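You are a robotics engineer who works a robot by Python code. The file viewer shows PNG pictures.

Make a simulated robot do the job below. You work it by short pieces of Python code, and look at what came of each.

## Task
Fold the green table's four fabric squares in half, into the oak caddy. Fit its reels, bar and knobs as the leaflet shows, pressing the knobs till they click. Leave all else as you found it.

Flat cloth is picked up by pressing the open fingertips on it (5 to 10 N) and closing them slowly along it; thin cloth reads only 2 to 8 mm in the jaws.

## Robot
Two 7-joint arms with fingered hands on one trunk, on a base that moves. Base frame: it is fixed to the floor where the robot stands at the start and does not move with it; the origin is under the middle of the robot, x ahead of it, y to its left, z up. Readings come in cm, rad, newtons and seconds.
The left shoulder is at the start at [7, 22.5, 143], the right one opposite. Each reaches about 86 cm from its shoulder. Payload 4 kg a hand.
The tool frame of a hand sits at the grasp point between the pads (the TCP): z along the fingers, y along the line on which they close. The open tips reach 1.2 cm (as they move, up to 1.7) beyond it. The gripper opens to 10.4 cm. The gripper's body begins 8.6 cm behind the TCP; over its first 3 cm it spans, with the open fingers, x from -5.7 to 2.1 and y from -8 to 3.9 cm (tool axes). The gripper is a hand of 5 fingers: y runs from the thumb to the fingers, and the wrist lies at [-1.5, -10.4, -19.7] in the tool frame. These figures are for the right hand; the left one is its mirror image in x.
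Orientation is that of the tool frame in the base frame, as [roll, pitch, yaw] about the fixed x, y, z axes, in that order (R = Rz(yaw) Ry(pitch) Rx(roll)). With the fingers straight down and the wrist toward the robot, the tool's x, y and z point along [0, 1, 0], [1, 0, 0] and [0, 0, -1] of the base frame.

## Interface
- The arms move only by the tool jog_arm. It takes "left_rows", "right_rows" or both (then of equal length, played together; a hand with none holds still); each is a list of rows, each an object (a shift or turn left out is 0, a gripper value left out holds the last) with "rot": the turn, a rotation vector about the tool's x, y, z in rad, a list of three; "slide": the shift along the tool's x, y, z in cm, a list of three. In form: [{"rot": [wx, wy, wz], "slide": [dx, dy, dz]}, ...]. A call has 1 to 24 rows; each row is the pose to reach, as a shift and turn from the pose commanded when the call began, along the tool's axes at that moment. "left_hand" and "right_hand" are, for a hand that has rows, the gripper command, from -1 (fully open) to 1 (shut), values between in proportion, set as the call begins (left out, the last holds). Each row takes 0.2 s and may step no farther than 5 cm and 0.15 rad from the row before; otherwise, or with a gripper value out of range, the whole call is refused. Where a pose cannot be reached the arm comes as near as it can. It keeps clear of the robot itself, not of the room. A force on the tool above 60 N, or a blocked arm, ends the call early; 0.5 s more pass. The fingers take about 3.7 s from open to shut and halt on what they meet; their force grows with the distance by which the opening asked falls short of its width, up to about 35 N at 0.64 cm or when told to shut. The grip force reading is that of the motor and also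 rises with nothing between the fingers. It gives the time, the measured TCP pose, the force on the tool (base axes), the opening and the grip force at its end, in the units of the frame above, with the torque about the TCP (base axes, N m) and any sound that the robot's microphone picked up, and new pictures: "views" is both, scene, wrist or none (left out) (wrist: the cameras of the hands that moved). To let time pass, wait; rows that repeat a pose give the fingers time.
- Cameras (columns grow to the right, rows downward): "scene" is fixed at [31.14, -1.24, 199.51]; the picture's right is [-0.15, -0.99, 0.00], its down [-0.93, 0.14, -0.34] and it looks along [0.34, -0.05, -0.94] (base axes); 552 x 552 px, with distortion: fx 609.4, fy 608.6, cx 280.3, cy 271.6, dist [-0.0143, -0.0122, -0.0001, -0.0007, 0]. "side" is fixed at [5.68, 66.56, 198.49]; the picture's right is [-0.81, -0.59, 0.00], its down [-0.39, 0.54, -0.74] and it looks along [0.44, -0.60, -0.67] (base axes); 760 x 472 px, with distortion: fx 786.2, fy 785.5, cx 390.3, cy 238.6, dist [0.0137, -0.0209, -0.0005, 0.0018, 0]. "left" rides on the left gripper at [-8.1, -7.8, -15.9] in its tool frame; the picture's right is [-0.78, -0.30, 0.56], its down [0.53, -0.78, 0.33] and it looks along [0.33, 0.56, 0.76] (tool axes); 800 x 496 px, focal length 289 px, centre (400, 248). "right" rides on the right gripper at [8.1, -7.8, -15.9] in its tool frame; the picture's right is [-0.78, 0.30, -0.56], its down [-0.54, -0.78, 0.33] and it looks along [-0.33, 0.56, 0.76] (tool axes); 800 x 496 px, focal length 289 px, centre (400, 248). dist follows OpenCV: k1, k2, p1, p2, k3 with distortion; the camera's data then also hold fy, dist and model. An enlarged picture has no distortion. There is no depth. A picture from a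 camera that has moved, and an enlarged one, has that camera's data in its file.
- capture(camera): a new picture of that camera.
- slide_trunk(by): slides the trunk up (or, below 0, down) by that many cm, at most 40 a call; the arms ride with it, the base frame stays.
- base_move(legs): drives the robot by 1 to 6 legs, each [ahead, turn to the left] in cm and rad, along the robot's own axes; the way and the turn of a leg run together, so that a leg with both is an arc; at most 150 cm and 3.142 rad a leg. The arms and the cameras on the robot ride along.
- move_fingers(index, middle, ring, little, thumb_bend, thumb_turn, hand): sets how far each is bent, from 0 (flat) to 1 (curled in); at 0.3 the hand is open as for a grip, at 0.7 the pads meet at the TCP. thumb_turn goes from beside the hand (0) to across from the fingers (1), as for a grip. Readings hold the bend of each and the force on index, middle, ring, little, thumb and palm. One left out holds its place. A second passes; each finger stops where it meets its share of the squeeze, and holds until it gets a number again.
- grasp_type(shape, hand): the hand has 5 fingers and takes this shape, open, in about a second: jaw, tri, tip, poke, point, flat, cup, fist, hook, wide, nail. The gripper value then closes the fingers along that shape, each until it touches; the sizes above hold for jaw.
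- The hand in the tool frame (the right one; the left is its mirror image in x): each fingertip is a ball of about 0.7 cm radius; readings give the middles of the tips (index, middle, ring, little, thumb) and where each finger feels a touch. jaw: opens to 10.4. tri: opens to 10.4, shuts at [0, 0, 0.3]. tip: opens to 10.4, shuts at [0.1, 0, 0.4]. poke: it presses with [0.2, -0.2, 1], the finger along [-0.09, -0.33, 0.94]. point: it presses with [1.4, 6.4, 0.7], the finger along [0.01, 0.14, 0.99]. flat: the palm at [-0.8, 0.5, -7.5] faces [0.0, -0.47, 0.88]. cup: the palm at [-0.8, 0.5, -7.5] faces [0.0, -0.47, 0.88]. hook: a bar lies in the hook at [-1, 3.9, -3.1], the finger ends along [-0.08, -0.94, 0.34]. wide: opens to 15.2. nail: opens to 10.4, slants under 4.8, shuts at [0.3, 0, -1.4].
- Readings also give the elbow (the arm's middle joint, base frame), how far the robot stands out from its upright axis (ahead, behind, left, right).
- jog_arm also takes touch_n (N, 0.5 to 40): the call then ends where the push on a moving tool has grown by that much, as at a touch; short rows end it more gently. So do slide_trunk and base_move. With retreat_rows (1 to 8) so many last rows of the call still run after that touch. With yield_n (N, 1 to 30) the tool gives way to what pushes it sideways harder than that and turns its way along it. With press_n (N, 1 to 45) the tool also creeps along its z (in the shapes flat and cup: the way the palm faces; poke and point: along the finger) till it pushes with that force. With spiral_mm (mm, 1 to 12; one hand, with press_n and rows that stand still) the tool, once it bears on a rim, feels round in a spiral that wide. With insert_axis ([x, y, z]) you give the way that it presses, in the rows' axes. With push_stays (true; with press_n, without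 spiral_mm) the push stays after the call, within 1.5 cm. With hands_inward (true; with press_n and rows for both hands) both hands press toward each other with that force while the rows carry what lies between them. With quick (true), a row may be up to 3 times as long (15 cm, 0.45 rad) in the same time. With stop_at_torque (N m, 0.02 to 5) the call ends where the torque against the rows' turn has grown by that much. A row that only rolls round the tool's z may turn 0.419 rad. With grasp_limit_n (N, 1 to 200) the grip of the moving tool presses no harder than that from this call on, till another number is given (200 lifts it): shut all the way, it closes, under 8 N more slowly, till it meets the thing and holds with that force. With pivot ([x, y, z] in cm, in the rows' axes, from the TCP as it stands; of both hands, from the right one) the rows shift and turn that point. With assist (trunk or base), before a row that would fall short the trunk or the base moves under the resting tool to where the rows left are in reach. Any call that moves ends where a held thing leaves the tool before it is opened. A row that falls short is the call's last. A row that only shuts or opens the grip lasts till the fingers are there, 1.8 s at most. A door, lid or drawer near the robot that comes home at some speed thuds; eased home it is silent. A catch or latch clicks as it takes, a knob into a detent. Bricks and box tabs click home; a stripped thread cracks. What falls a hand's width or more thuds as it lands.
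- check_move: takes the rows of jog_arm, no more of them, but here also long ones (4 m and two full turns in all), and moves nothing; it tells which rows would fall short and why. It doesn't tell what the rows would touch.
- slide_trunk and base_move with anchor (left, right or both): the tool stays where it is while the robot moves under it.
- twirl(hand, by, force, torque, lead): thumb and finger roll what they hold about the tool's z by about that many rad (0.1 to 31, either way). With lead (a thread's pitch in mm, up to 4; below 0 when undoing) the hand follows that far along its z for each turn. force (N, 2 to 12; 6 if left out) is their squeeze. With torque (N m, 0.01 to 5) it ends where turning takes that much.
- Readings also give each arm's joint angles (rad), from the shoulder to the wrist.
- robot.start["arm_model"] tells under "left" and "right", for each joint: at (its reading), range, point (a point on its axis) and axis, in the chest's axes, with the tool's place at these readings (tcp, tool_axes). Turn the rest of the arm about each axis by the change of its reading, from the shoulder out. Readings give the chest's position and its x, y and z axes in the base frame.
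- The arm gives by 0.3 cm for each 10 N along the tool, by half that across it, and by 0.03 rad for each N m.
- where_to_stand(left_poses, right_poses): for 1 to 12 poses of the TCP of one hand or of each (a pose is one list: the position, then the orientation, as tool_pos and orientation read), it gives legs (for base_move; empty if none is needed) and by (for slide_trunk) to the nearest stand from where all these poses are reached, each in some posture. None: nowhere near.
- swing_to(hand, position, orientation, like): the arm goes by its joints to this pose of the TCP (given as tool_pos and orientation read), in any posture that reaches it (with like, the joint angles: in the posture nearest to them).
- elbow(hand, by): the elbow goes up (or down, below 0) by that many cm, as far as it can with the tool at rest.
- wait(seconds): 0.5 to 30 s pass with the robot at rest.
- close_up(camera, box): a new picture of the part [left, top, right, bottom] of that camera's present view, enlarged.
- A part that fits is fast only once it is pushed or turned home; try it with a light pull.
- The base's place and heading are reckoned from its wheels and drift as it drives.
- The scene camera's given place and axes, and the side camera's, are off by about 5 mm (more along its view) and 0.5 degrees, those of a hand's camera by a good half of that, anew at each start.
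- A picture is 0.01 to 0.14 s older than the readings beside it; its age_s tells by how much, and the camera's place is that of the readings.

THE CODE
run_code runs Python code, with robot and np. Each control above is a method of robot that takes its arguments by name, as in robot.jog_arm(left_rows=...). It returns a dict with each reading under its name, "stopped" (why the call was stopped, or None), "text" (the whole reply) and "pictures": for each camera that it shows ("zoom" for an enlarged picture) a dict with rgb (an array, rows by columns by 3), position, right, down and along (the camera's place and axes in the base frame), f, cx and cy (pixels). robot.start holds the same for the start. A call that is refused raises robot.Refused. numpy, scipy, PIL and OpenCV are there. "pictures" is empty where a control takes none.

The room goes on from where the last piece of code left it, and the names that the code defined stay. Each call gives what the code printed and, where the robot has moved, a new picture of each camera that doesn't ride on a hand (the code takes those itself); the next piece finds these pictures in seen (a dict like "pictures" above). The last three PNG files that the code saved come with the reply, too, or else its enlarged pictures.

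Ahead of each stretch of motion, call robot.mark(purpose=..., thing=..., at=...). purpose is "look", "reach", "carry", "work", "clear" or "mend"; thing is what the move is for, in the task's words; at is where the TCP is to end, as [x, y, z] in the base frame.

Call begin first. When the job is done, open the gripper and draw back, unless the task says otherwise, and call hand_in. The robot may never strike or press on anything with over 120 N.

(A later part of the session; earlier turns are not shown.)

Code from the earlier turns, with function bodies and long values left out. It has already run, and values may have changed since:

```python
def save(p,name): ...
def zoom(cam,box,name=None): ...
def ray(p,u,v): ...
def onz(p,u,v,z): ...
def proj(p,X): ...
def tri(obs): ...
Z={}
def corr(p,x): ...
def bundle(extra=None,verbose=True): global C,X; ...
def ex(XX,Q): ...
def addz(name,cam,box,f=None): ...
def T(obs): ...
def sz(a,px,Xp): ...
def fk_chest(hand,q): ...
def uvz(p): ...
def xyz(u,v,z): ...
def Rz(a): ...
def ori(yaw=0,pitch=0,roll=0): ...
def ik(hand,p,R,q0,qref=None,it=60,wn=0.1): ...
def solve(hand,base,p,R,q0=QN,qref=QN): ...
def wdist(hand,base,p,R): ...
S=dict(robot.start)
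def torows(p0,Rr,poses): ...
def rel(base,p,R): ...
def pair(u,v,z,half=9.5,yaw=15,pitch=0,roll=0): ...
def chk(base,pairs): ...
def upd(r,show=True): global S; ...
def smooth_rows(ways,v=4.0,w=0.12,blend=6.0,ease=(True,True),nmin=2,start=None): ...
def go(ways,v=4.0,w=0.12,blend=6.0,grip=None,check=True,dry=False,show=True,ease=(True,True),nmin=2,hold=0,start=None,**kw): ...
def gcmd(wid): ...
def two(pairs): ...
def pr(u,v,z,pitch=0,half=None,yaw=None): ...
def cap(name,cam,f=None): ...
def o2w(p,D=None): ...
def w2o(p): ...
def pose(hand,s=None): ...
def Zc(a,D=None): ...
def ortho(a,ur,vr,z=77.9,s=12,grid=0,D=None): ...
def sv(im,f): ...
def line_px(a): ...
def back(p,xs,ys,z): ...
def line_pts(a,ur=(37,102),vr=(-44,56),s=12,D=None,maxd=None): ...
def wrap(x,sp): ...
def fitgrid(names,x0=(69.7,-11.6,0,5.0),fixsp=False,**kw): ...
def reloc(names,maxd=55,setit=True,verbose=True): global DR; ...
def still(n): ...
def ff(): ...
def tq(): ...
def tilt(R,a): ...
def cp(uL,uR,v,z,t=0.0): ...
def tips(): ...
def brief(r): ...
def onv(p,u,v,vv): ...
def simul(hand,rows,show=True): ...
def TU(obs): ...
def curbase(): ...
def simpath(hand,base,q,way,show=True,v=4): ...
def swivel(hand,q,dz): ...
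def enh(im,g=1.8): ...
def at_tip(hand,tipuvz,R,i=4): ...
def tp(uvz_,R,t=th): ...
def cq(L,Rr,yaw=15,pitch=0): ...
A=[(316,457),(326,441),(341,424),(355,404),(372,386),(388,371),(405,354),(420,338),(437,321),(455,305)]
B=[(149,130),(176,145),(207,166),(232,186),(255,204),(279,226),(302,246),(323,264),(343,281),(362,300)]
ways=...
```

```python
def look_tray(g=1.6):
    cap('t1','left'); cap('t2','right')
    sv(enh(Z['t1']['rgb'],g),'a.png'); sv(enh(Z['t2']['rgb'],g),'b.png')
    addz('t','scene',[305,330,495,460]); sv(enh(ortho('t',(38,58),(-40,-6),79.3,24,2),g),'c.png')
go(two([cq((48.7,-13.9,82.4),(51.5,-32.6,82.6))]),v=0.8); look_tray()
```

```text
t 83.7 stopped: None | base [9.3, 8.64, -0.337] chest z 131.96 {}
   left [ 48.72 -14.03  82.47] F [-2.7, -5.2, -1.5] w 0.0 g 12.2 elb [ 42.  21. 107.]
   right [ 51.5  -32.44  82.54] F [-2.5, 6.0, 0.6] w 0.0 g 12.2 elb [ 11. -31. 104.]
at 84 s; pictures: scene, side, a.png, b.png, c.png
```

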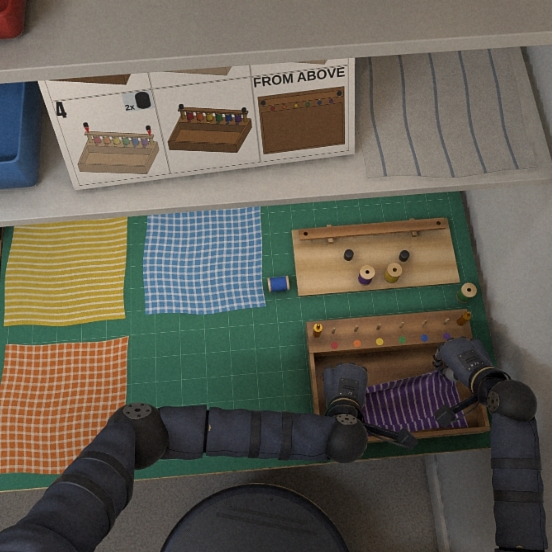

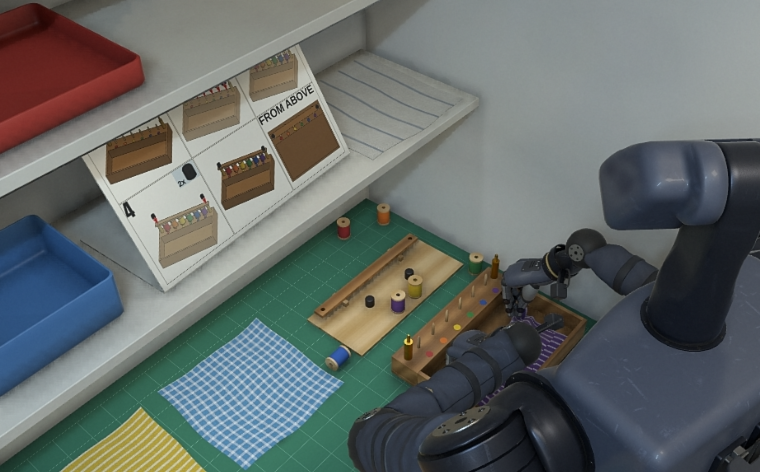

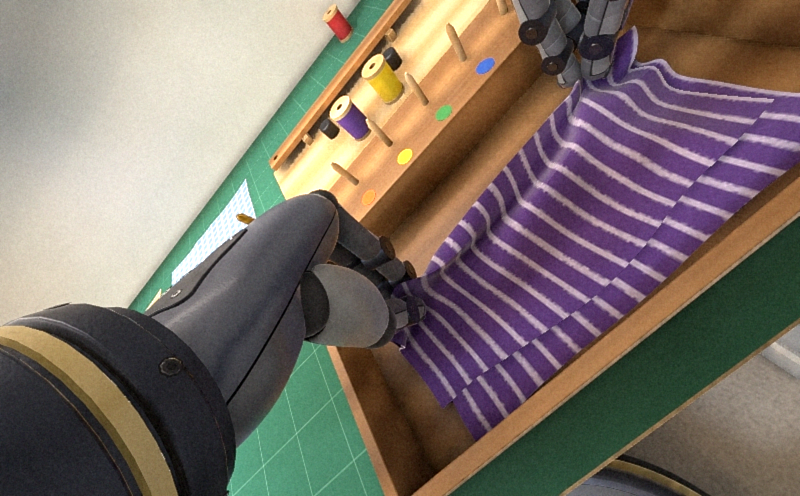

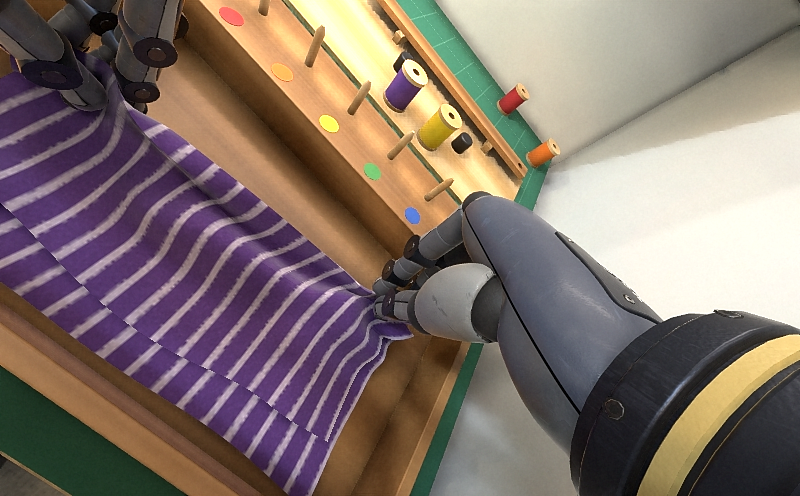

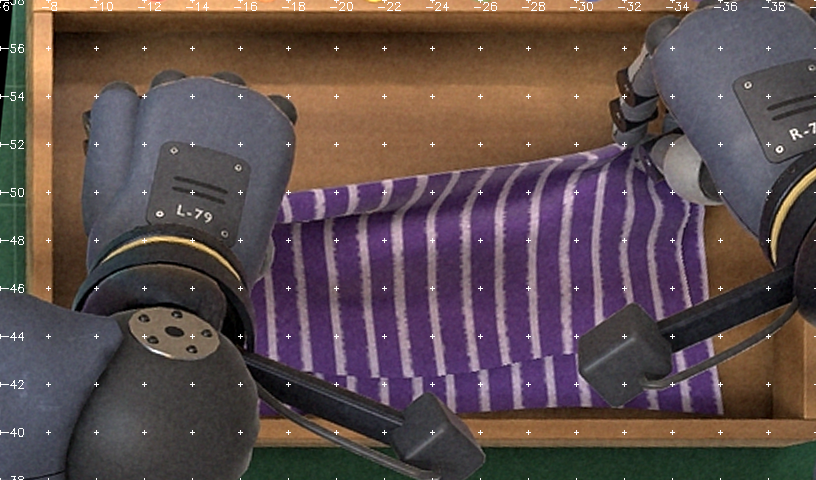

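```python
robot.mark(purpose='clear',thing='purple fabric square',at=xyz(51.5,-23,86).tolist())
go(two([cq((48.6,-14.4,81.9),(51.3,-32.2,82.3),15,-5)]),v=0.8,show=False)
ways=two([cq((50.1,-14.4,81.9),(52.4,-32.2,82.6),15,-5),cq((52.0,-14.4,83.6),(53.2,-32.2,84.2),15,-5),cq((52.2,-14.2,86.5),(53.2,-32.2,86.5),15,-3)])
go(ways,v=0.55,blend=0.6,grip=gcmd(2.8)); look_tray()
```

```text
t 88.1 stopped: None | base [9.3, 8.64, -0.337] chest z 132.0 {}
   left [ 52.14 -14.19  86.5 ] F [-0.8, 0.6, -0.5] w 2.84 g 0.1 elb [ 45.  20. 110.]
   right [ 53.17 -32.22  86.52] F [-1.7, 0.6, -0.3] w 2.75 g 0.2 elb [ 14. -32. 104.]
at 88 s; pictures: scene, side, a.png, b.png, c.png
```

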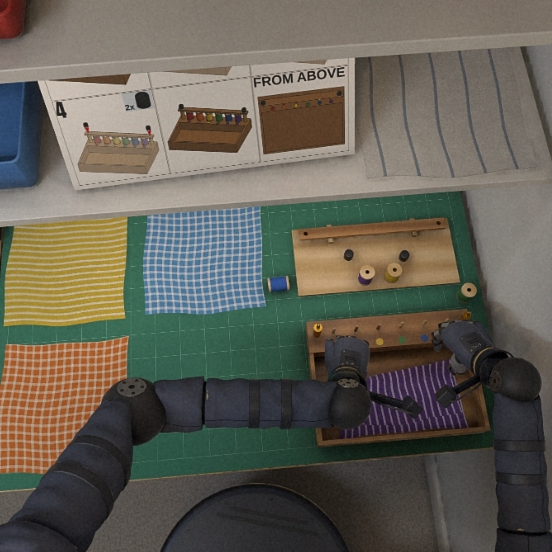

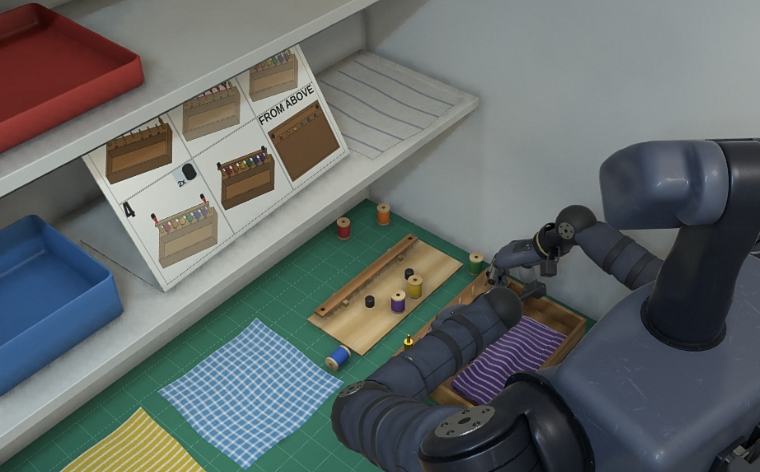

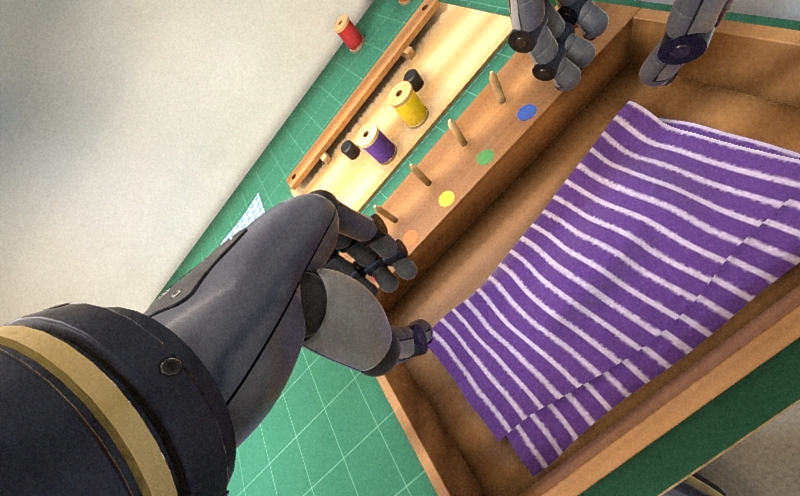

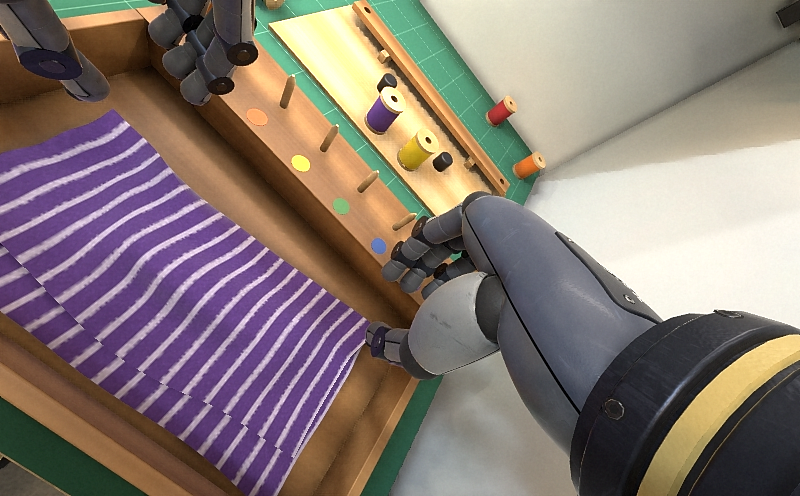

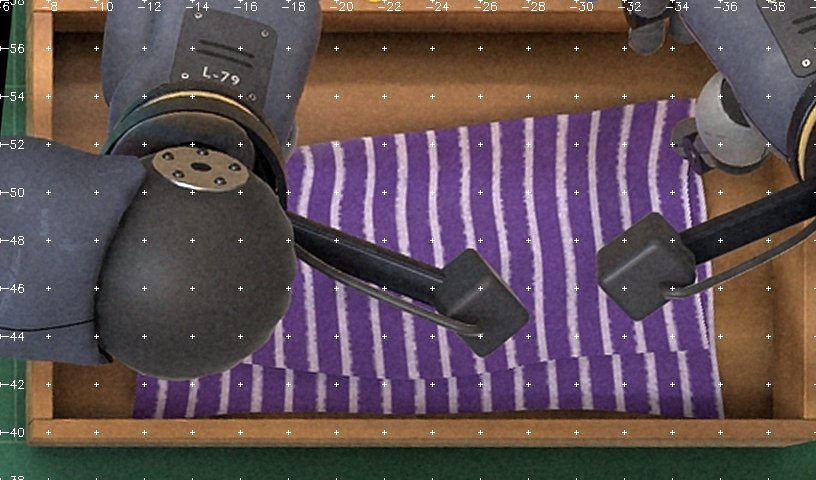

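```python
cb0=curbase(); print(cb0)
for hd in(5,12,20):
    print(hd); st=(cb0[0],cb0[1],hd,cb0[3])
    w1=two([pr(51,-18,95),pr(51,-5,95)])
    tgt=pr(51.7,41.4,87)
    for i,h in enumerate(('left','right')):
        # target as seen from the present stand
        B=Rz(np.radians(cb0[2]-hd)); o=np.array([cb0[0],cb0[1],0])
        t=(B@(tgt[i][0]-o)+o,B@tgt[i][1])
        q,_=simpath(h,cb0,np.array(S[h+'_joint angles']),w1[h][:1]+[t]); print('   pre',uvz(t[0]).round(0))
        q,_=simpath(h,st,q,[pr(51.7,41.4,79)[i],pr(51.7,41.4,96)[i]])
        q,_=simpath(h,cb0,q,[pr(52,-10,98)[i],pr(55,-23,97)[i],pr(55,-23,91)[i],pr(47,-23,83)[i]])
```

```text
(np.float64(9.09257887908229), np.float64(8.716217121396184), np.float64(-19.021186271213345), np.float64(131.99999999999997))
5
l from [ 52. -14.  87.] elb minv 21.2 minz 110.0 end [ 40.  55. 124.] err 0.0 q4 1.44 2.02 q2min 0.02 q6 -1.64 q [ 0.97  1.21 -1.64  1.73  0.8  -0.39  0.6 ]
   pre [65. 29. 87.]
l from [52. 51. 87.] elb minv 63.3 minz 122.0 end [ 16.  65. 128.] err 0.0 q4 1.61 1.91 q2min 1.14 q6 -0.56 q [ 1.17  1.34 -1.63  1.91  1.03 -0.56  0.45]
l from [65. 29. 96.] elb minv 19.3 minz 110.0 end [ 44.  19. 110.] err 0.0 q4 1.4 2.18 q2min -0.05 q6 -1.66 q [ 0.85 -0.05 -1.72  1.4   0.21 -1.45  1.74]
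r from [ 53. -32.  87.] elb minv -31.9 minz 100.0 end [ 21.  -4. 103.] err 0.0 q4 1.33 1.97 q2min -0.37 q6 -1.38 q [ 0.24 -0.37 -0.79  1.33 -0.54 -1.3   0.81]
   pre [57. 13. 87.]
r from [52. 32. 87.] elb minv 2.3 minz 103.0 end [ 28.   3. 104.] err 0.0 q4 1.21 1.52 q2min -0.37 q6 -1.57 q [ 0.35 -0.37 -0.85  1.52 -0.44 -1.57  0.76]
r from [57. 13. 96.] elb minv -32.4 minz 101.0 end [  7. -30. 103.] err 0.0 q4 1.57 2.05 q2min -0.34 q6 -1.58 q [-0.02  0.51 -0.07  1.68  0.77 -1.01 -0.43]
12
l from [ 52. -14.  87.] elb minv 21.2 minz 110.0 end [ 44.  52. 122.] err 0.0 q4 1.44 1.94 q2min 0.02 q6 -1.62 q [ 1.04  1.04 -1.65  1.64  0.92 -0.44  0.46]
   pre [67. 22. 87.]
l from [52. 51. 87.] elb minv 62.6 minz 120.0 end [ 15.  65. 126.] err 0.0 q4 1.53 1.83 q2min 0.98 q6 -0.61 q [ 1.21  1.15 -1.63  1.83  1.07 -0.61  0.39]
l from [67. 22. 96.] elb minv 19.3 minz 110.0 end [ 44.  19. 110.] err 0.0 q4 1.4 2.11 q2min -0.05 q6 -1.66 q [ 0.84 -0.05 -1.72  1.4   0.21 -1.45  1.74]
r from [ 53. -32.  87.] elb minv -31.9 minz 100.0 end [ 20.  -5. 102.] err 0.0 q4 1.44 1.97 q2min -0.31 q6 -1.38 q [ 0.2  -0.31 -0.71  1.44 -0.56 -1.33  0.8 ]
   pre [57.  7. 87.]
r from [52. 32. 87.] elb minv 2.0 minz 102.0 end [ 26.   5. 103.] err 0.0 q4 1.32 1.63 q2min -0.37 q6 -1.56 q [ 0.25 -0.37 -0.7   1.63 -0.56 -1.56  0.67]
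r from [57.  7. 96.] elb minv -28.8 minz 100.0 end [  8. -26. 101.] err 0.0 q4 1.66 2.05 q2min -0.34 q6 -1.57 q [-0.02  0.37  0.07  1.68  0.7  -1.12 -0.56]
20
l from [ 52. -14.  87.] elb minv 21.2 minz 110.0 end [ 47.  46. 121.] err 0.0 q4 1.44 1.86 q2min 0.02 q6 -1.61 q [ 1.09  0.84 -1.66  1.53  1.04 -0.49  0.31]
   pre [68. 14. 87.]
l from [52. 51. 87.] elb minv 61.2 minz 119.0 end [ 14.  64. 125.] err 0.0 q4 1.42 1.71 q2min 0.78 q6 -0.66 q [ 1.24  0.94 -1.63  1.71  1.13 -0.66  0.31]
l from [68. 14. 96.] elb minv 19.3 minz 110.0 end [ 44.  19. 110.] err 0.0 q4 1.4 2.05 q2min -0.05 q6 -1.66 q [ 0.85 -0.05 -1.72  1.4   0.21 -1.45  1.74]
r from [ 53. -32.  87.] elb minv -31.9 minz 100.0 end [ 18.  -8. 101.] err 0.0 q4 1.57 1.97 q2min -0.23 q6 -1.38 q [ 0.16 -0.23 -0.62  1.57 -0.56 -1.38  0.82]
   pre [56. -0. 87.]
r from [52. 32. 87.] elb minv 1.6 minz 101.0 end [ 28.   5. 102.] err 0.0 q4 1.45 1.75 q2min -0.29 q6 -1.62 q [ 0.23 -0.29 -0.62  1.75 -0.57 -1.62  0.68]
r from [56. -0. 96.] elb minv -29.0 minz 100.0 end [  8. -26. 101.] err 0.0 q4 1.66 2.05 q2min -0.26 q6 -1.61 q [-0.02  0.38  0.06  1.68  0.7  -1.11 -0.55]
at 88 s; pictures: none, as the robot has not moved
```

```python
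def pre(tgt,st,cb):
    """world pose now that becomes tgt once the base stands at st"""
    B=Rz(np.radians(cb[2]-st[2]))
    return B@(tgt[0]-[st[0],st[1],st[3]])+[cb[0],cb[1],cb[3]],B@tgt[1]
cb=curbase(); st=(cb[0],cb[1],18,cb[3])
tg=pr(51.7,41.4,88)
robot.mark(purpose='reach',thing='orange fabric square',at=xyz(51.7,41.4,79.2).tolist())
ways=two([pr(52,-20,94),pr(56,-5,94),(pre(tg[0],st,cb),pre(tg[1],st,cb))])
go(ways,v=4,grip=gcmd(7.5))
upd(robot.base_move(legs=[[0,float(np.radians(st[2]-cb[2]))]]))
cap('t1','left','a.png'); cap('t2','right','b.png'); reloc(['t1','t2'])
addz('t','scene',[295,290,505,500],'c.png'); print(S['left_joint angles'],S['right_joint angles'])
```

```text
t 91.2 stopped: None | base [9.3, 8.64, -0.337] chest z 132.06 {}
   left [67.8  16.41 87.94] F [-1.7, 0.3, -0.1] w 7.44 g 0.0 elb [ 47.  48. 122.]
   right [56.76  1.67 88.  ] F [-0.9, 0.5, -0.2] w 7.68 g 0.1 elb [ 23. -15. 102.]
t 93.5 stopped: None | base [9.35, 8.78, 0.276] chest z 132.06 {}
   left [52.73 49.34 87.97] F [-1.3, 1.3, -0.6] w 7.44 g 0.1 elb [ 17.  63. 122.]
   right [52.37 31.   87.99] F [-0.9, 0.8, -0.3] w 7.68 g 0.0 elb [ 35.  -2. 102.]
reloc ['t1', 't2'] 2589 3182 D [-0.093 -0.097  0.013] inl 0.76 change at caddy [0.16 0.28]
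[1.073, 0.908, -1.637, 1.59, 1.0, -0.499, 0.353] [0.398, -0.038, -0.946, 1.553, -0.278, -1.532, 1.1]
at 93 s; pictures: scene, side, a.png, b.png, c.png
```

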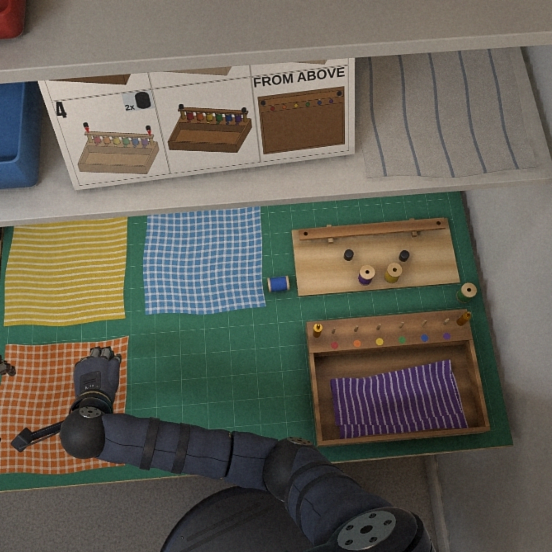

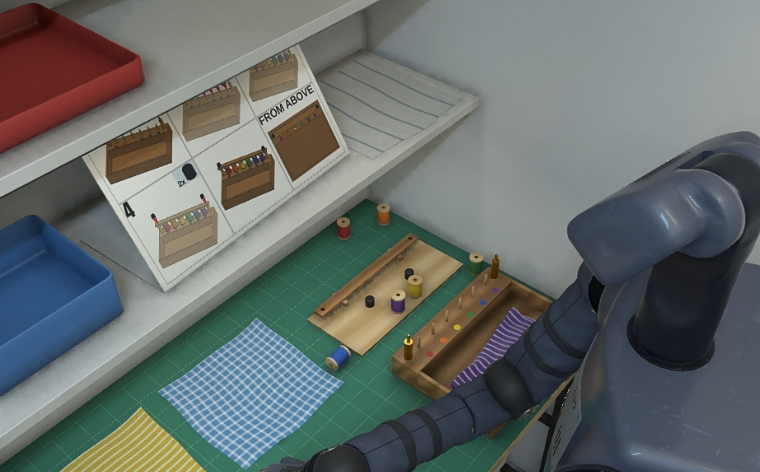

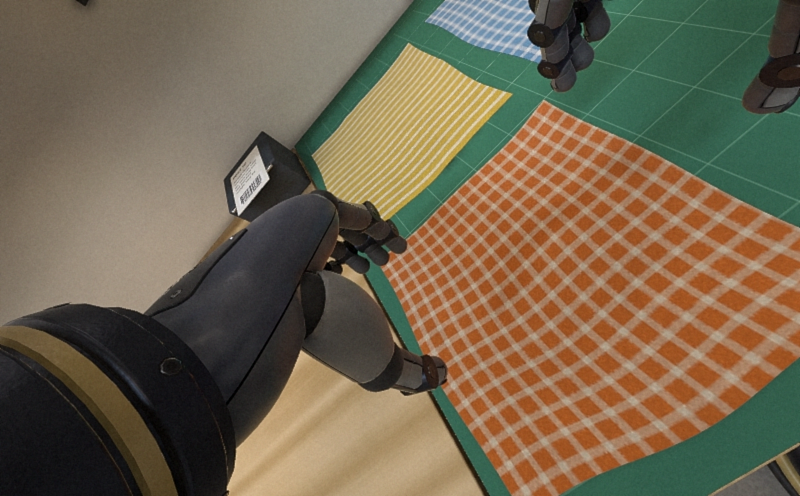

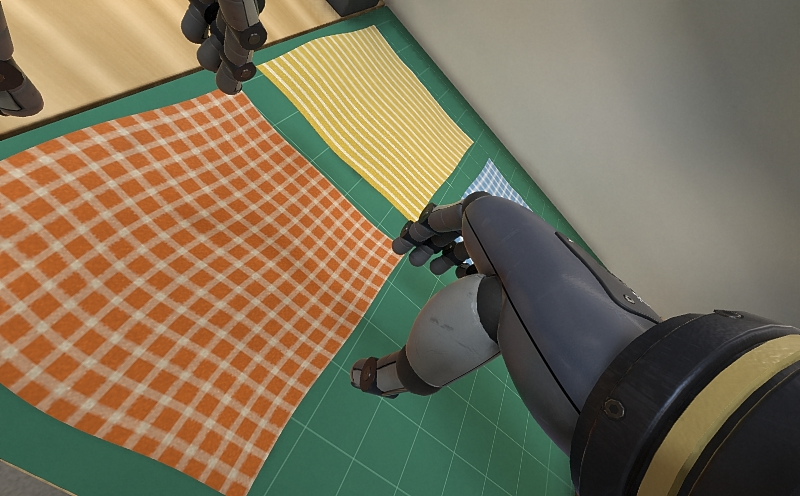

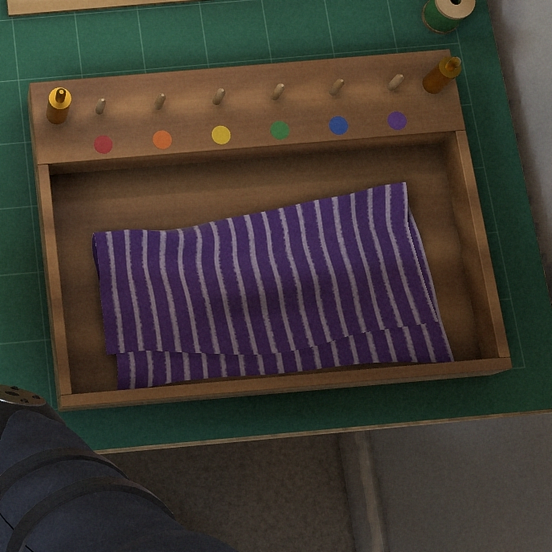

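```python
sv(np.concatenate([ortho(n,(36,68),(26,58),78.1,14,2) for n in('t1','t2')],1),'a.png')
```

```text
at 93 s; pictures: a.png
```

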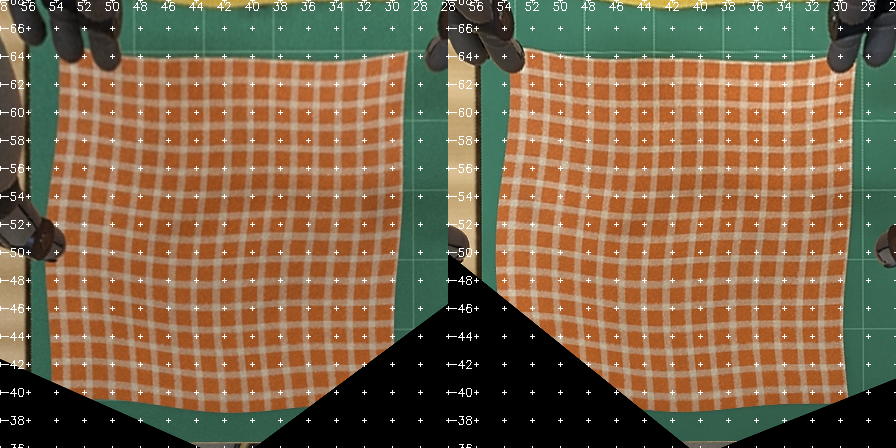

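```python
robot.mark(purpose='reach',thing='orange fabric square',at=xyz(51.7,41.9,79.2).tolist())
go(two([cp(51.85,51.5,41.9,79.55,-0.010)]),v=3,show=False)
robot.mark(purpose='work',thing='orange fabric square',at=xyz(51.7,41.9,79.2).tolist())
upd(robot.jog_arm(left_rows=still(4),right_rows=still(4),press_n=8)); tips()
rw=[{'rot':[-0.01*min(k/14,1),0,0]} for k in range(1,21)]
r=upd(robot.jog_arm(left_rows=rw,right_rows=rw,left_hand=1,right_hand=1,press_n=8,grasp_limit_n=7)); tips()
cap('t1','left','a.png'); cap('t2','right','b.png')
sv(np.concatenate([ortho(n,(36,68),(26,58),78.1,14,2) for n in('t1','t2')],1),'c.png')
```

```text
t 96.2 stopped: None | base [9.35, 8.78, 0.276] chest z 132.03 {}
   left [51.9  51.13 79.22] F [-2.4, 1.1, 7.6] w 7.33 g 0.0 elb [ 19.  60. 118.]
   right [51.48 32.78 79.12] F [0.4, -0.3, 7.9] w 7.61 g 0.0 elb [ 36.  -2. 103.]
   left bend [0.42, 0.42, 0.41, 0.42, 0.42, 0.99] y [4.46, 4.37, 4.49, 4.61, -4.51] z [0.36, 0.24, 0.01, -1.47, 0.36] ff [0.0, 0.1, 0.1, 0.0, 0.0, 0.0] Fm [-2.44, 0.47, 5.02]
   right bend [0.41, 0.41, 0.41, 0.43, 0.41, 0.99] y [4.54, 4.48, 4.46, 4.5, -4.62] z [0.38, 0.38, 0.06, -1.27, 0.28] ff [0.1, 0.0, 0.0, 0.0, 0.0, 0.1] Fm [-0.15, -0.73, 5.44]
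t 100.9 stopped: stopped in row 10 (right hand): the held thing left the tool; the commanded pose is now the measured one | base [9.37, 8.78, 0.276] chest z 132.01 {'left_touch': [None, None, None, None, [-0.35, -1.82, 1.19]]}
   left [51.72 51.22 79.22] F [-3.2, 0.6, 2.6] w 1.63 g 6.6 elb [ 19.  60. 118.]
   right [51.4  32.81 79.2 ] F [0.9, 0.4, 4.4] w 1.56 g 0.1 elb [ 36.  -2. 103.]
   left bend [0.7, 0.66, 0.68, 0.69, 0.63, 1.0] y [0.87, 1.28, 0.95, 1.12, -1.61] z [0.3, 0.31, -0.07, -1.2, 0.23] ff [0.1, 0.0, 0.0, 0.0, 1.2, 0.0] Fm [-2.44, 0.47, 5.02]
   right bend [0.7, 0.7, 0.71, 0.49, 0.58, 1.0] y [0.72, 0.65, 0.26, 3.72, -2.32] z [0.41, 0.43, 0.04, -1.21, 0.3] ff [0.0, 0.0, 0.1, 0.0, 0.0, 0.0] Fm [-0.15, -0.73, 5.44]
at 101 s; pictures: scene, side, a.png, b.png, c.png
```

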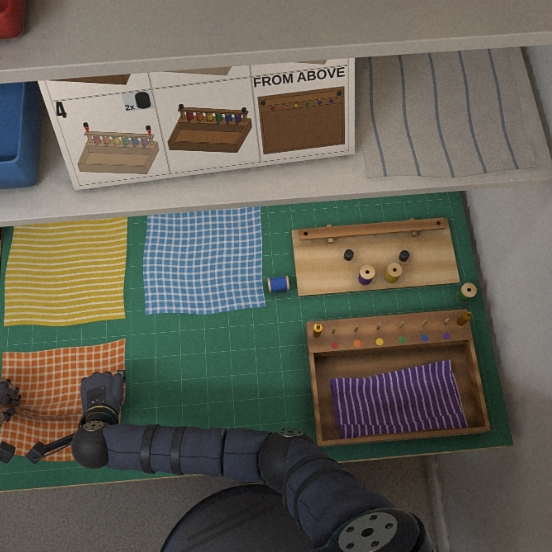

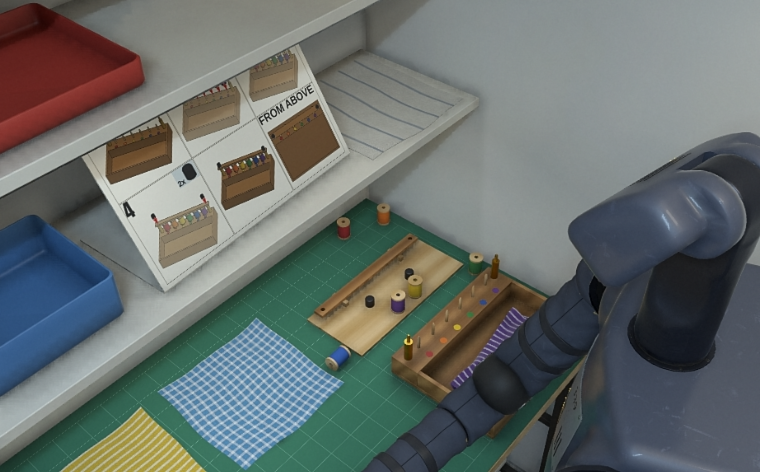

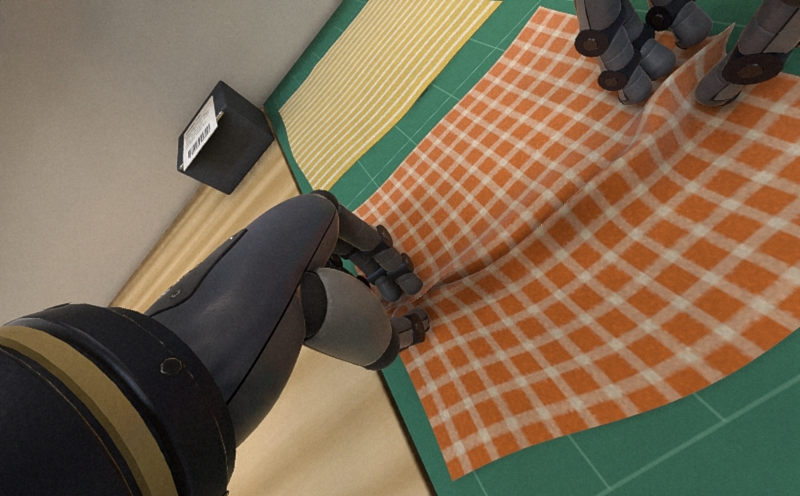

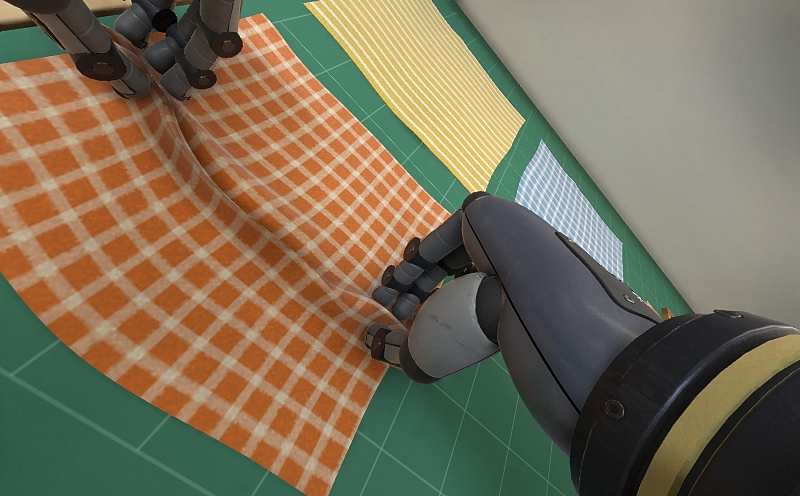

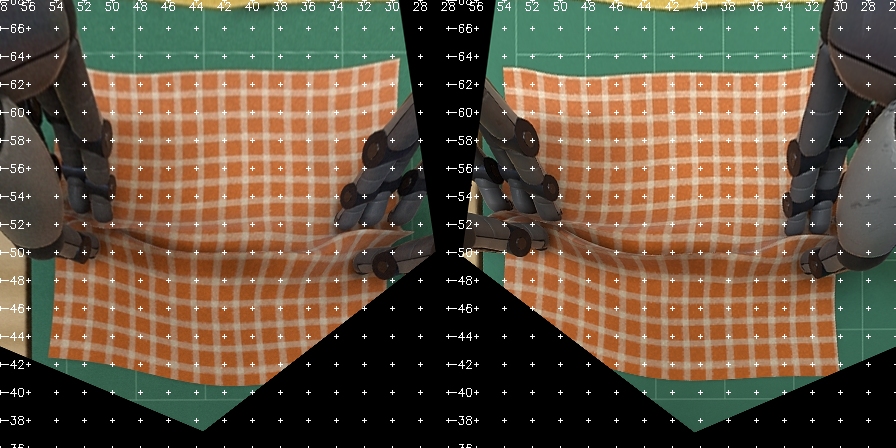

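```python
r=upd(robot.jog_arm(left_rows=still(5),right_rows=still(5),left_hand=1,right_hand=1,grasp_limit_n=12)); tips()
addz('t3','left',[520,0,800,150],'a.png'); addz('t4','right',[0,0,300,180],'b.png')
cap('t1','left'); cap('t2','right')
sv(np.concatenate([ortho(n,(36,68),(26,58),78.1,14,2) for n in('t1','t2')],1),'c.png')
```

```text
t 102.7 stopped: None | base [9.35, 8.77, 0.276] chest z 132.03 {}
   left [51.94 51.13 79.26] F [-1.9, -1.3, 3.8] w 0.75 g 12.4 elb [ 19.  60. 118.]
   right [51.29 32.77 79.14] F [-2.7, -1.1, 4.0] w 0.0 g 12.4 elb [ 36.  -2. 103.]
   left bend [0.7, 0.7, 0.71, 0.71, 0.66, 1.0] y [0.69, 0.59, 0.14, 0.52, -0.89] z [0.26, 0.29, 0.03, -1.22, 0.09] ff [0.0, 0.1, 0.0, 0.0, 0.0, 0.0] Fm [-2.24, -1.07, 3.08]
   right bend [0.71, 0.72, 0.72, 0.72, 0.63, 1.0] y [-0.13, -0.06, 0.03, 0.24, -1.46] z [0.3, 0.3, -0.01, -1.21, 0.22] ff [0.0, 0.0, 0.0, 0.0, 0.0, 0.0] Fm [-2.64, -0.7, 4.05]
at 103 s; pictures: scene, side, a.png, b.png, c.png
```

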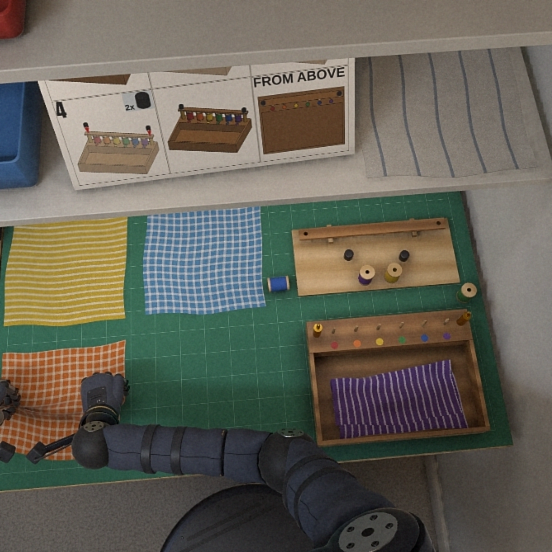

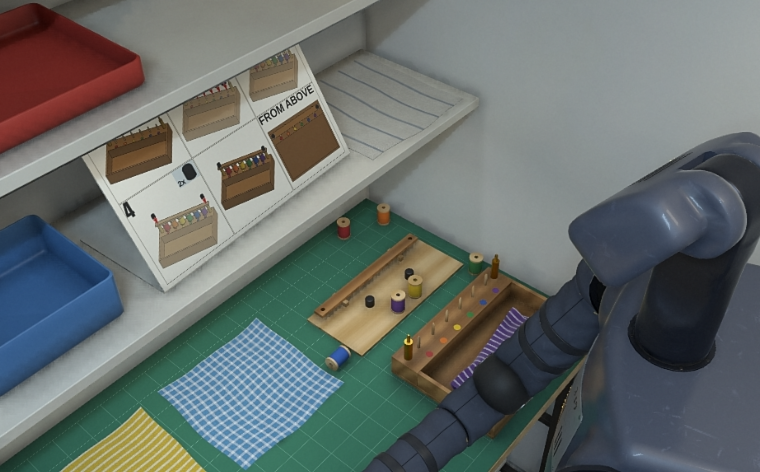

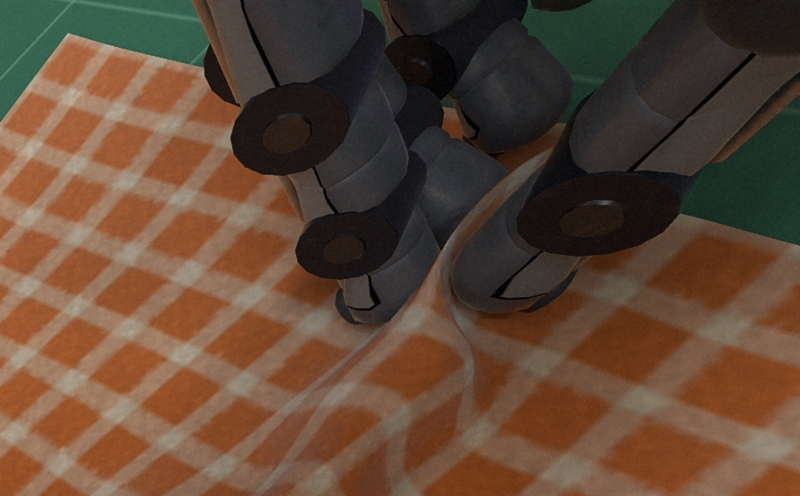

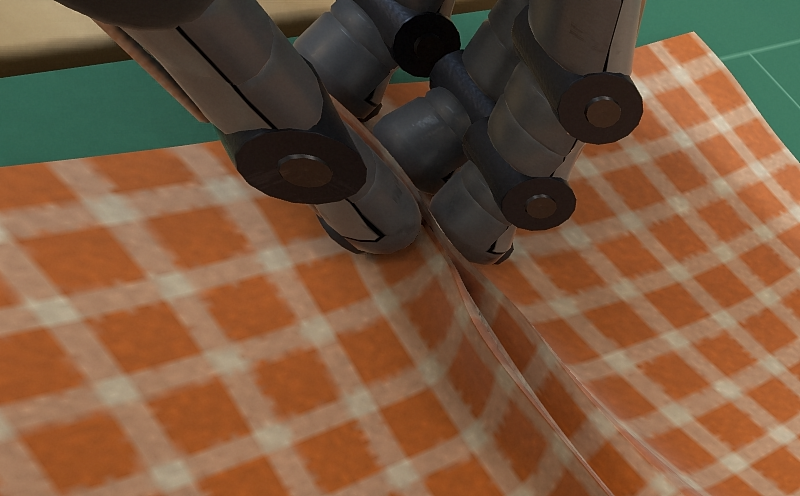

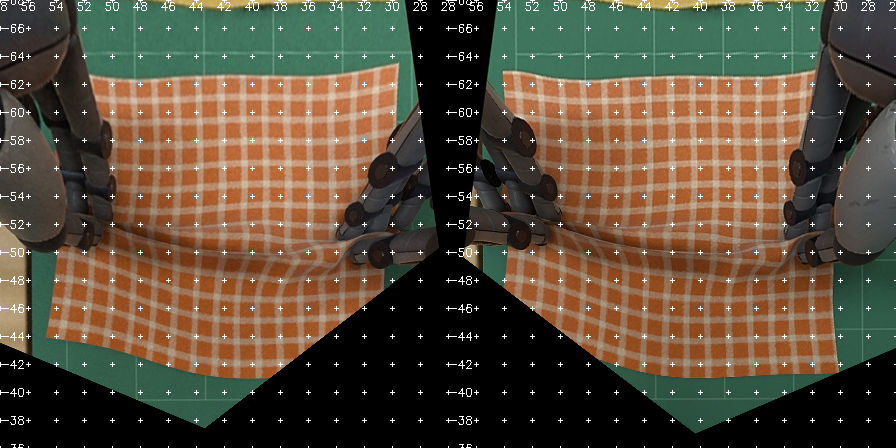

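```python
robot.mark(purpose='carry',thing='orange fabric square',at=xyz(43.5,-23,96).tolist())
go(two([cp(51.8,51.2,41.9,90),cp(50.5,50.5,38,98)]),v=3)
upd(robot.base_move(legs=[[0,-0.615]]))
cap('t1','left','a.png'); cap('t2','right','b.png'); reloc(['t1','t2'])
ways=two([pr(50,-4,99.5),pr(44.5,-20,99.5),pr(43.8,-23,96.5)])
rows=smooth_rows(ways,v=3,blend=4)
for h in rows: simul(h,rows[h])
print(S['right_joint angles'])
```

```text
t 105.1 stopped: None | base [9.35, 8.77, 0.276] chest z 132.07 {}
   left [50.43 47.34 97.79] F [-1.5, 0.2, -1.3] w 0.0 g 12.0 elb [ 15.  64. 125.]
   right [50.58 28.88 97.88] F [-1.7, 1.3, -1.4] w 0.0 g 11.9 elb [ 40.  -3. 104.]
t 107.4 stopped: None | base [9.34, 8.9, -0.331] chest z 132.07 {}
   left [64.72 16.38 97.76] F [-2.9, -1.0, 0.0] w 0.0 g 12.1 elb [ 45.  51. 125.]
   right [54.17  1.27 97.89] F [-1.0, 1.6, -0.1] w 0.0 g 11.7 elb [ 27. -19. 104.]
reloc ['t1', 't2'] 6336 6705 D [-0.185  0.048  0.006] inl 0.7 change at caddy [-0.25 -0.31]
left elbow min v 18.3 min z 113.7 end elbow [ 46.  18. 114.] wrist min v -10.2 maxerr 0.0 q [ 0.98 -0.07 -1.59  1.73  0.34 -1.81  1.7 ]
right elbow min v -45.0 min z 104.4 end elbow [  5. -45. 121.] wrist min v -35.8 maxerr 0.0 q [ 0.14  1.26 -0.5   2.06  1.   -0.79  0.21]
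[0.55, 0.049, -1.016, 1.861, -0.098, -1.848, 1.11]
at 108 s; pictures: scene, side, a.png, b.png
```

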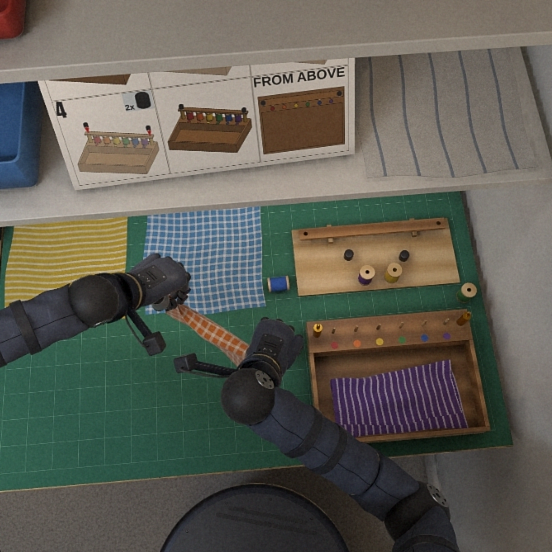

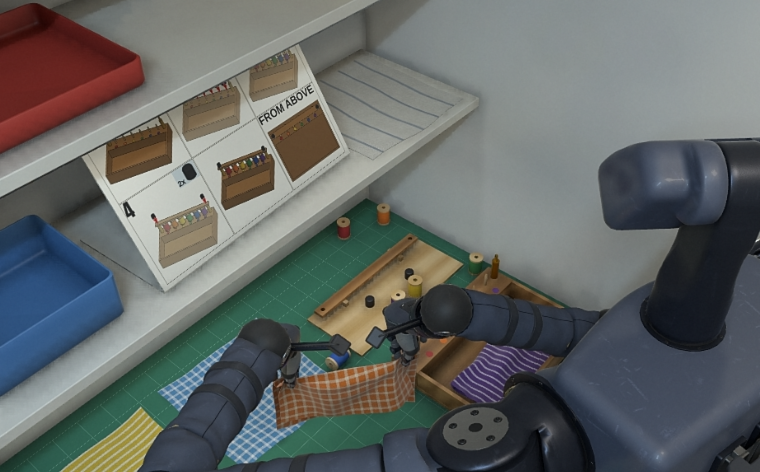

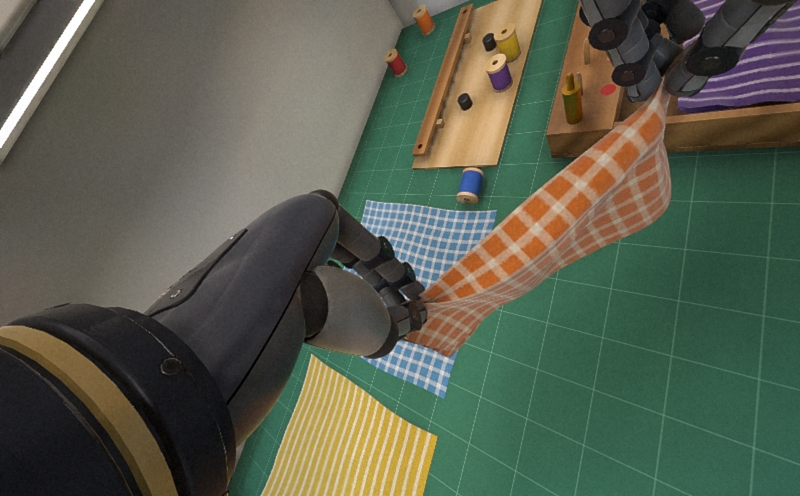

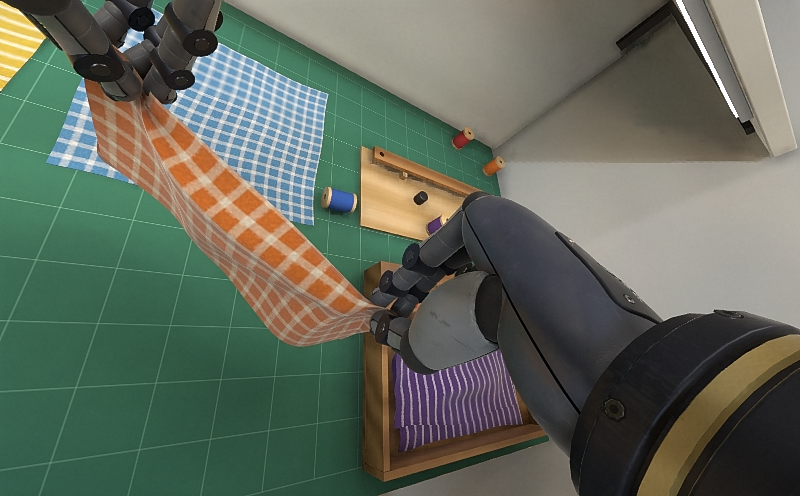

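```python
addz('t','side',[255,335,435,445],'a.png'); addz('t3','left',[390,70,700,380],'b.png'); addz('t4','right',[60,60,400,370],'c.png')
for dz in(-2,-3,-4,-5):
    q=swivel('right',np.array(S['right_joint angles']),dz); print(dz,q.round(2))
    simpath('right',curbase(),q,ways['right'])
```

```text
-2 [ 0.41 -0.05 -0.88  1.86 -0.27 -1.81  0.92]
r from [54.  1. 98.] elb minv -40.0 minz 102.0 end [  3. -40. 113.] err 0.0 q4 1.9 2.2 q2min -0.02 q6 -1.8 q [-0.06  0.95 -0.09  2.06  0.96 -1.08 -0.02]
-3 [ 0.27 -0.19 -0.74  1.86 -0.46 -1.74  0.73]
r from [54.  1. 98.] elb minv -32.3 minz 100.0 end [  5. -32. 105.] err 0.0 q4 1.9 2.2 q2min -0.16 q6 -1.73 q [-0.05  0.6   0.14  2.06  0.84 -1.37 -0.27]
-4 [ 0.25 -0.21 -0.72  1.86 -0.48 -1.73  0.7 ]
r from [54.  1. 98.] elb minv -31.3 minz 100.0 end [  6. -31. 104.] err 0.0 q4 1.9 2.2 q2min -0.18 q6 -1.72 q [-0.04  0.55  0.16  2.06  0.82 -1.41 -0.3 ]
-5 [ 0.25 -0.21 -0.72  1.86 -0.48 -1.73  0.7 ]
r from [54.  1. 98.] elb minv -31.3 minz 100.0 end [  6. -31. 104.] err 0.0 q4 1.9 2.2 q2min -0.18 q6 -1.72 q [-0.04  0.55  0.16  2.06  0.82 -1.41 -0.3 ]
at 109 s; pictures: a.png, b.png, c.png
```

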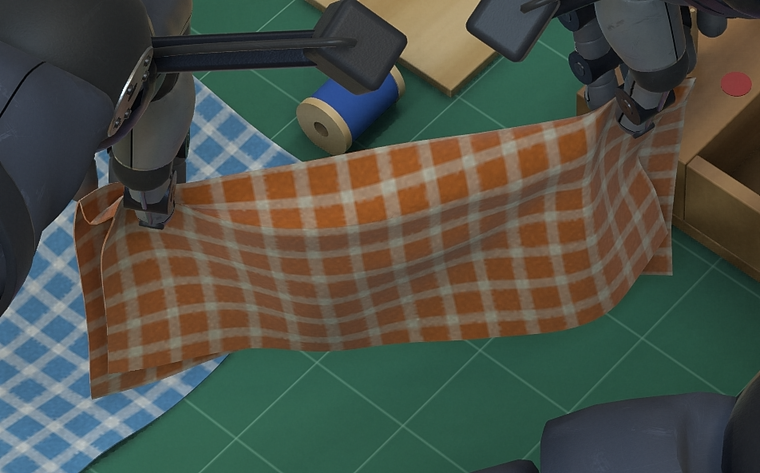

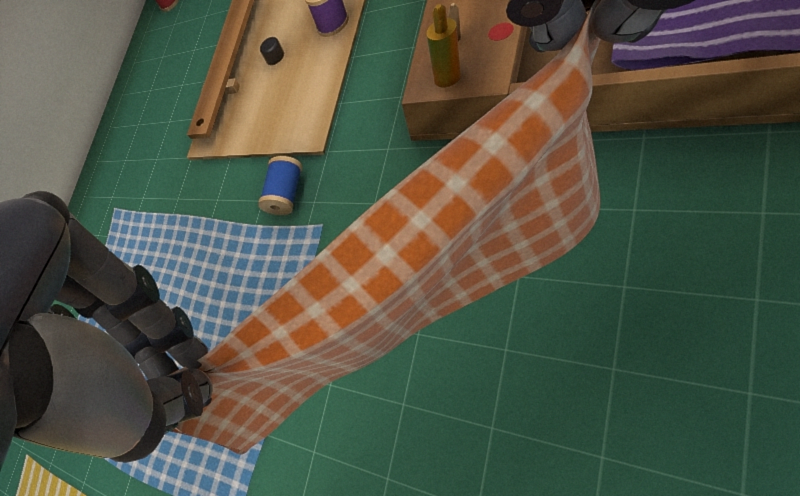

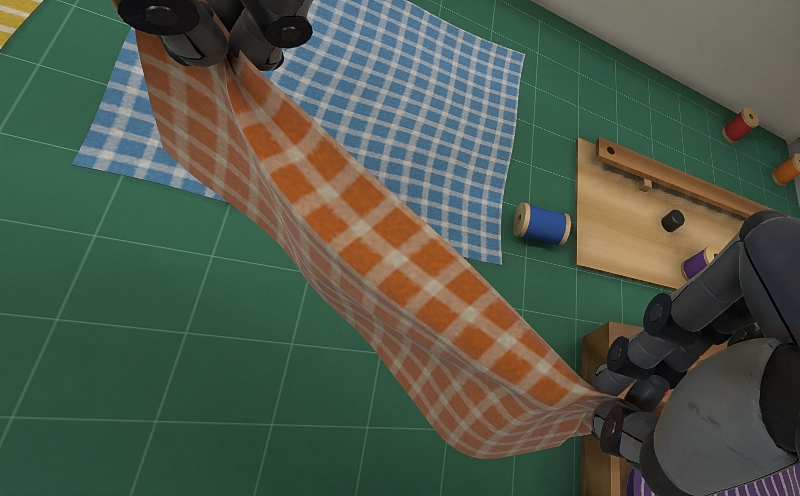

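```python
cb=curbase()
for hd in(-19,-30,-40,-48):
    print(hd)
    for h in('left','right'): simpath(h,(cb[0],cb[1],hd,cb[3]),np.array(S[h+'_joint angles']),ways[h][1:]+[pr(52,-23,84)[h=='right']])
```

```text
-19
l from [65. 16. 98.] elb minv 19.1 minz 111.0 end [ 45.  20. 111.] err 0.0 q4 1.32 2.1 q2min -0.04 q6 -1.84 q [ 0.89 -0.03 -1.66  1.32  0.26 -1.37  1.65]
r from [54.  1. 98.] elb minv -44.7 minz 104.0 end [ 12. -39. 111.] err 0.0 q4 1.55 2.23 q2min 0.09 q6 -1.84 q [ 0.34  0.83 -0.67  1.55  0.91 -0.74 -0.07]
-30
l from [65.  5. 98.] elb minv 17.1 minz 111.0 end [ 49.  19. 111.] err 0.0 q4 1.5 2.14 q2min 0.15 q6 -1.92 q [ 0.89  0.19 -1.63  1.5   0.25 -1.46  1.76]
r from [52. -8. 98.] elb minv -41.1 minz 104.0 end [ 11. -36. 109.] err 0.0 q4 1.39 2.09 q2min 0.09 q6 -1.83 q [ 0.54  0.59 -0.8   1.39  0.91 -0.82 -0.21]
-40
l from [63. -5. 98.] elb minv 14.8 minz 112.0 end [ 53.  18. 112.] err 0.07 q4 1.65 2.2 q2min 0.32 q6 -1.98 q [ 0.88  0.38 -1.63  1.65  0.27 -1.51  1.88]
r from [ 48. -15.  98.] elb minv -38.3 minz 105.0 end [ 11. -33. 108.] err 0.0 q4 1.2 1.99 q2min 0.08 q6 -1.82 q [ 0.68  0.36 -0.9   1.2   0.93 -0.85 -0.34]
-48
l from [ 61. -12.  98.] elb minv 11.6 minz 115.0 end [ 57.  15. 115.] err 0.11 q4 1.76 2.26 q2min 0.47 q6 -1.98 q [ 0.96  0.53 -1.74  1.76  0.34 -1.52  2.06]
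r from [ 44. -20.  98.] elb minv -36.1 minz 105.0 end [ 12. -31. 109.] err 0.0 q4 1.01 1.92 q2min 0.07 q6 -1.82 q [ 0.76  0.17 -0.96  1.01  0.96 -0.84 -0.45]
at 109 s; pictures: none, as the robot has not moved
```

```python
upd(robot.elbow(hand='right',by=-3)); print(S['right_joint angles'])
ways=two([pr(50,-4,98.5,half=9.35),pr(45,-20,98.5,half=9.35),pr(44.3,-23.1,95.5,half=9.35)])
rows=smooth_rows(ways,v=3.2,blend=4)
for h in rows: o=simul(h,rows[h])
print(o[:,:3].round(0).tolist())
```

```text
t 110.0 stopped: None | base [9.34, 8.9, -0.331] chest z 132.03 {}
   left [64.74 16.01 97.75] F [-2.1, 0.3, 0.9] w 0.0 g 11.7 elb [ 45.  51. 125.]
   right [54.08  0.99 97.86] F [-0.4, 1.9, 0.3] w 0.0 g 12.6 elb [ 23. -12. 102.]
[0.333, -0.124, -0.798, 1.861, -0.37, -1.782, 0.817]
left elbow min v 18.7 min z 113.1 end elbow [ 46.  19. 113.] wrist min v -10.1 maxerr 0.0 q [ 0.96 -0.06 -1.58  1.71  0.32 -1.79  1.69]
right elbow min v -36.3 min z 101.0 end elbow [  4. -36. 108.] wrist min v -36.1 maxerr 0.0 q [-0.06  0.76  0.01  2.03  0.9  -1.21 -0.16]
[[22.0, -13.0, 102.0], [21.0, -15.0, 101.0], [20.0, -17.0, 101.0], [19.0, -20.0, 101.0], [18.0, -23.0, 101.0], [17.0, -25.0, 102.0], [15.0, -28.0, 103.0], [14.0, -30.0, 103.0], [12.0, -31.0, 104.0], [10.0, -33.0, 105.0], [9.0, -34.0, 106.0], [7.0, -36.0, 107.0], [5.0, -36.0, 108.0], [5.0, -36.0, 108.0], [4.0, -36.0, 108.0]]
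at 110 s; pictures: scene, side
```

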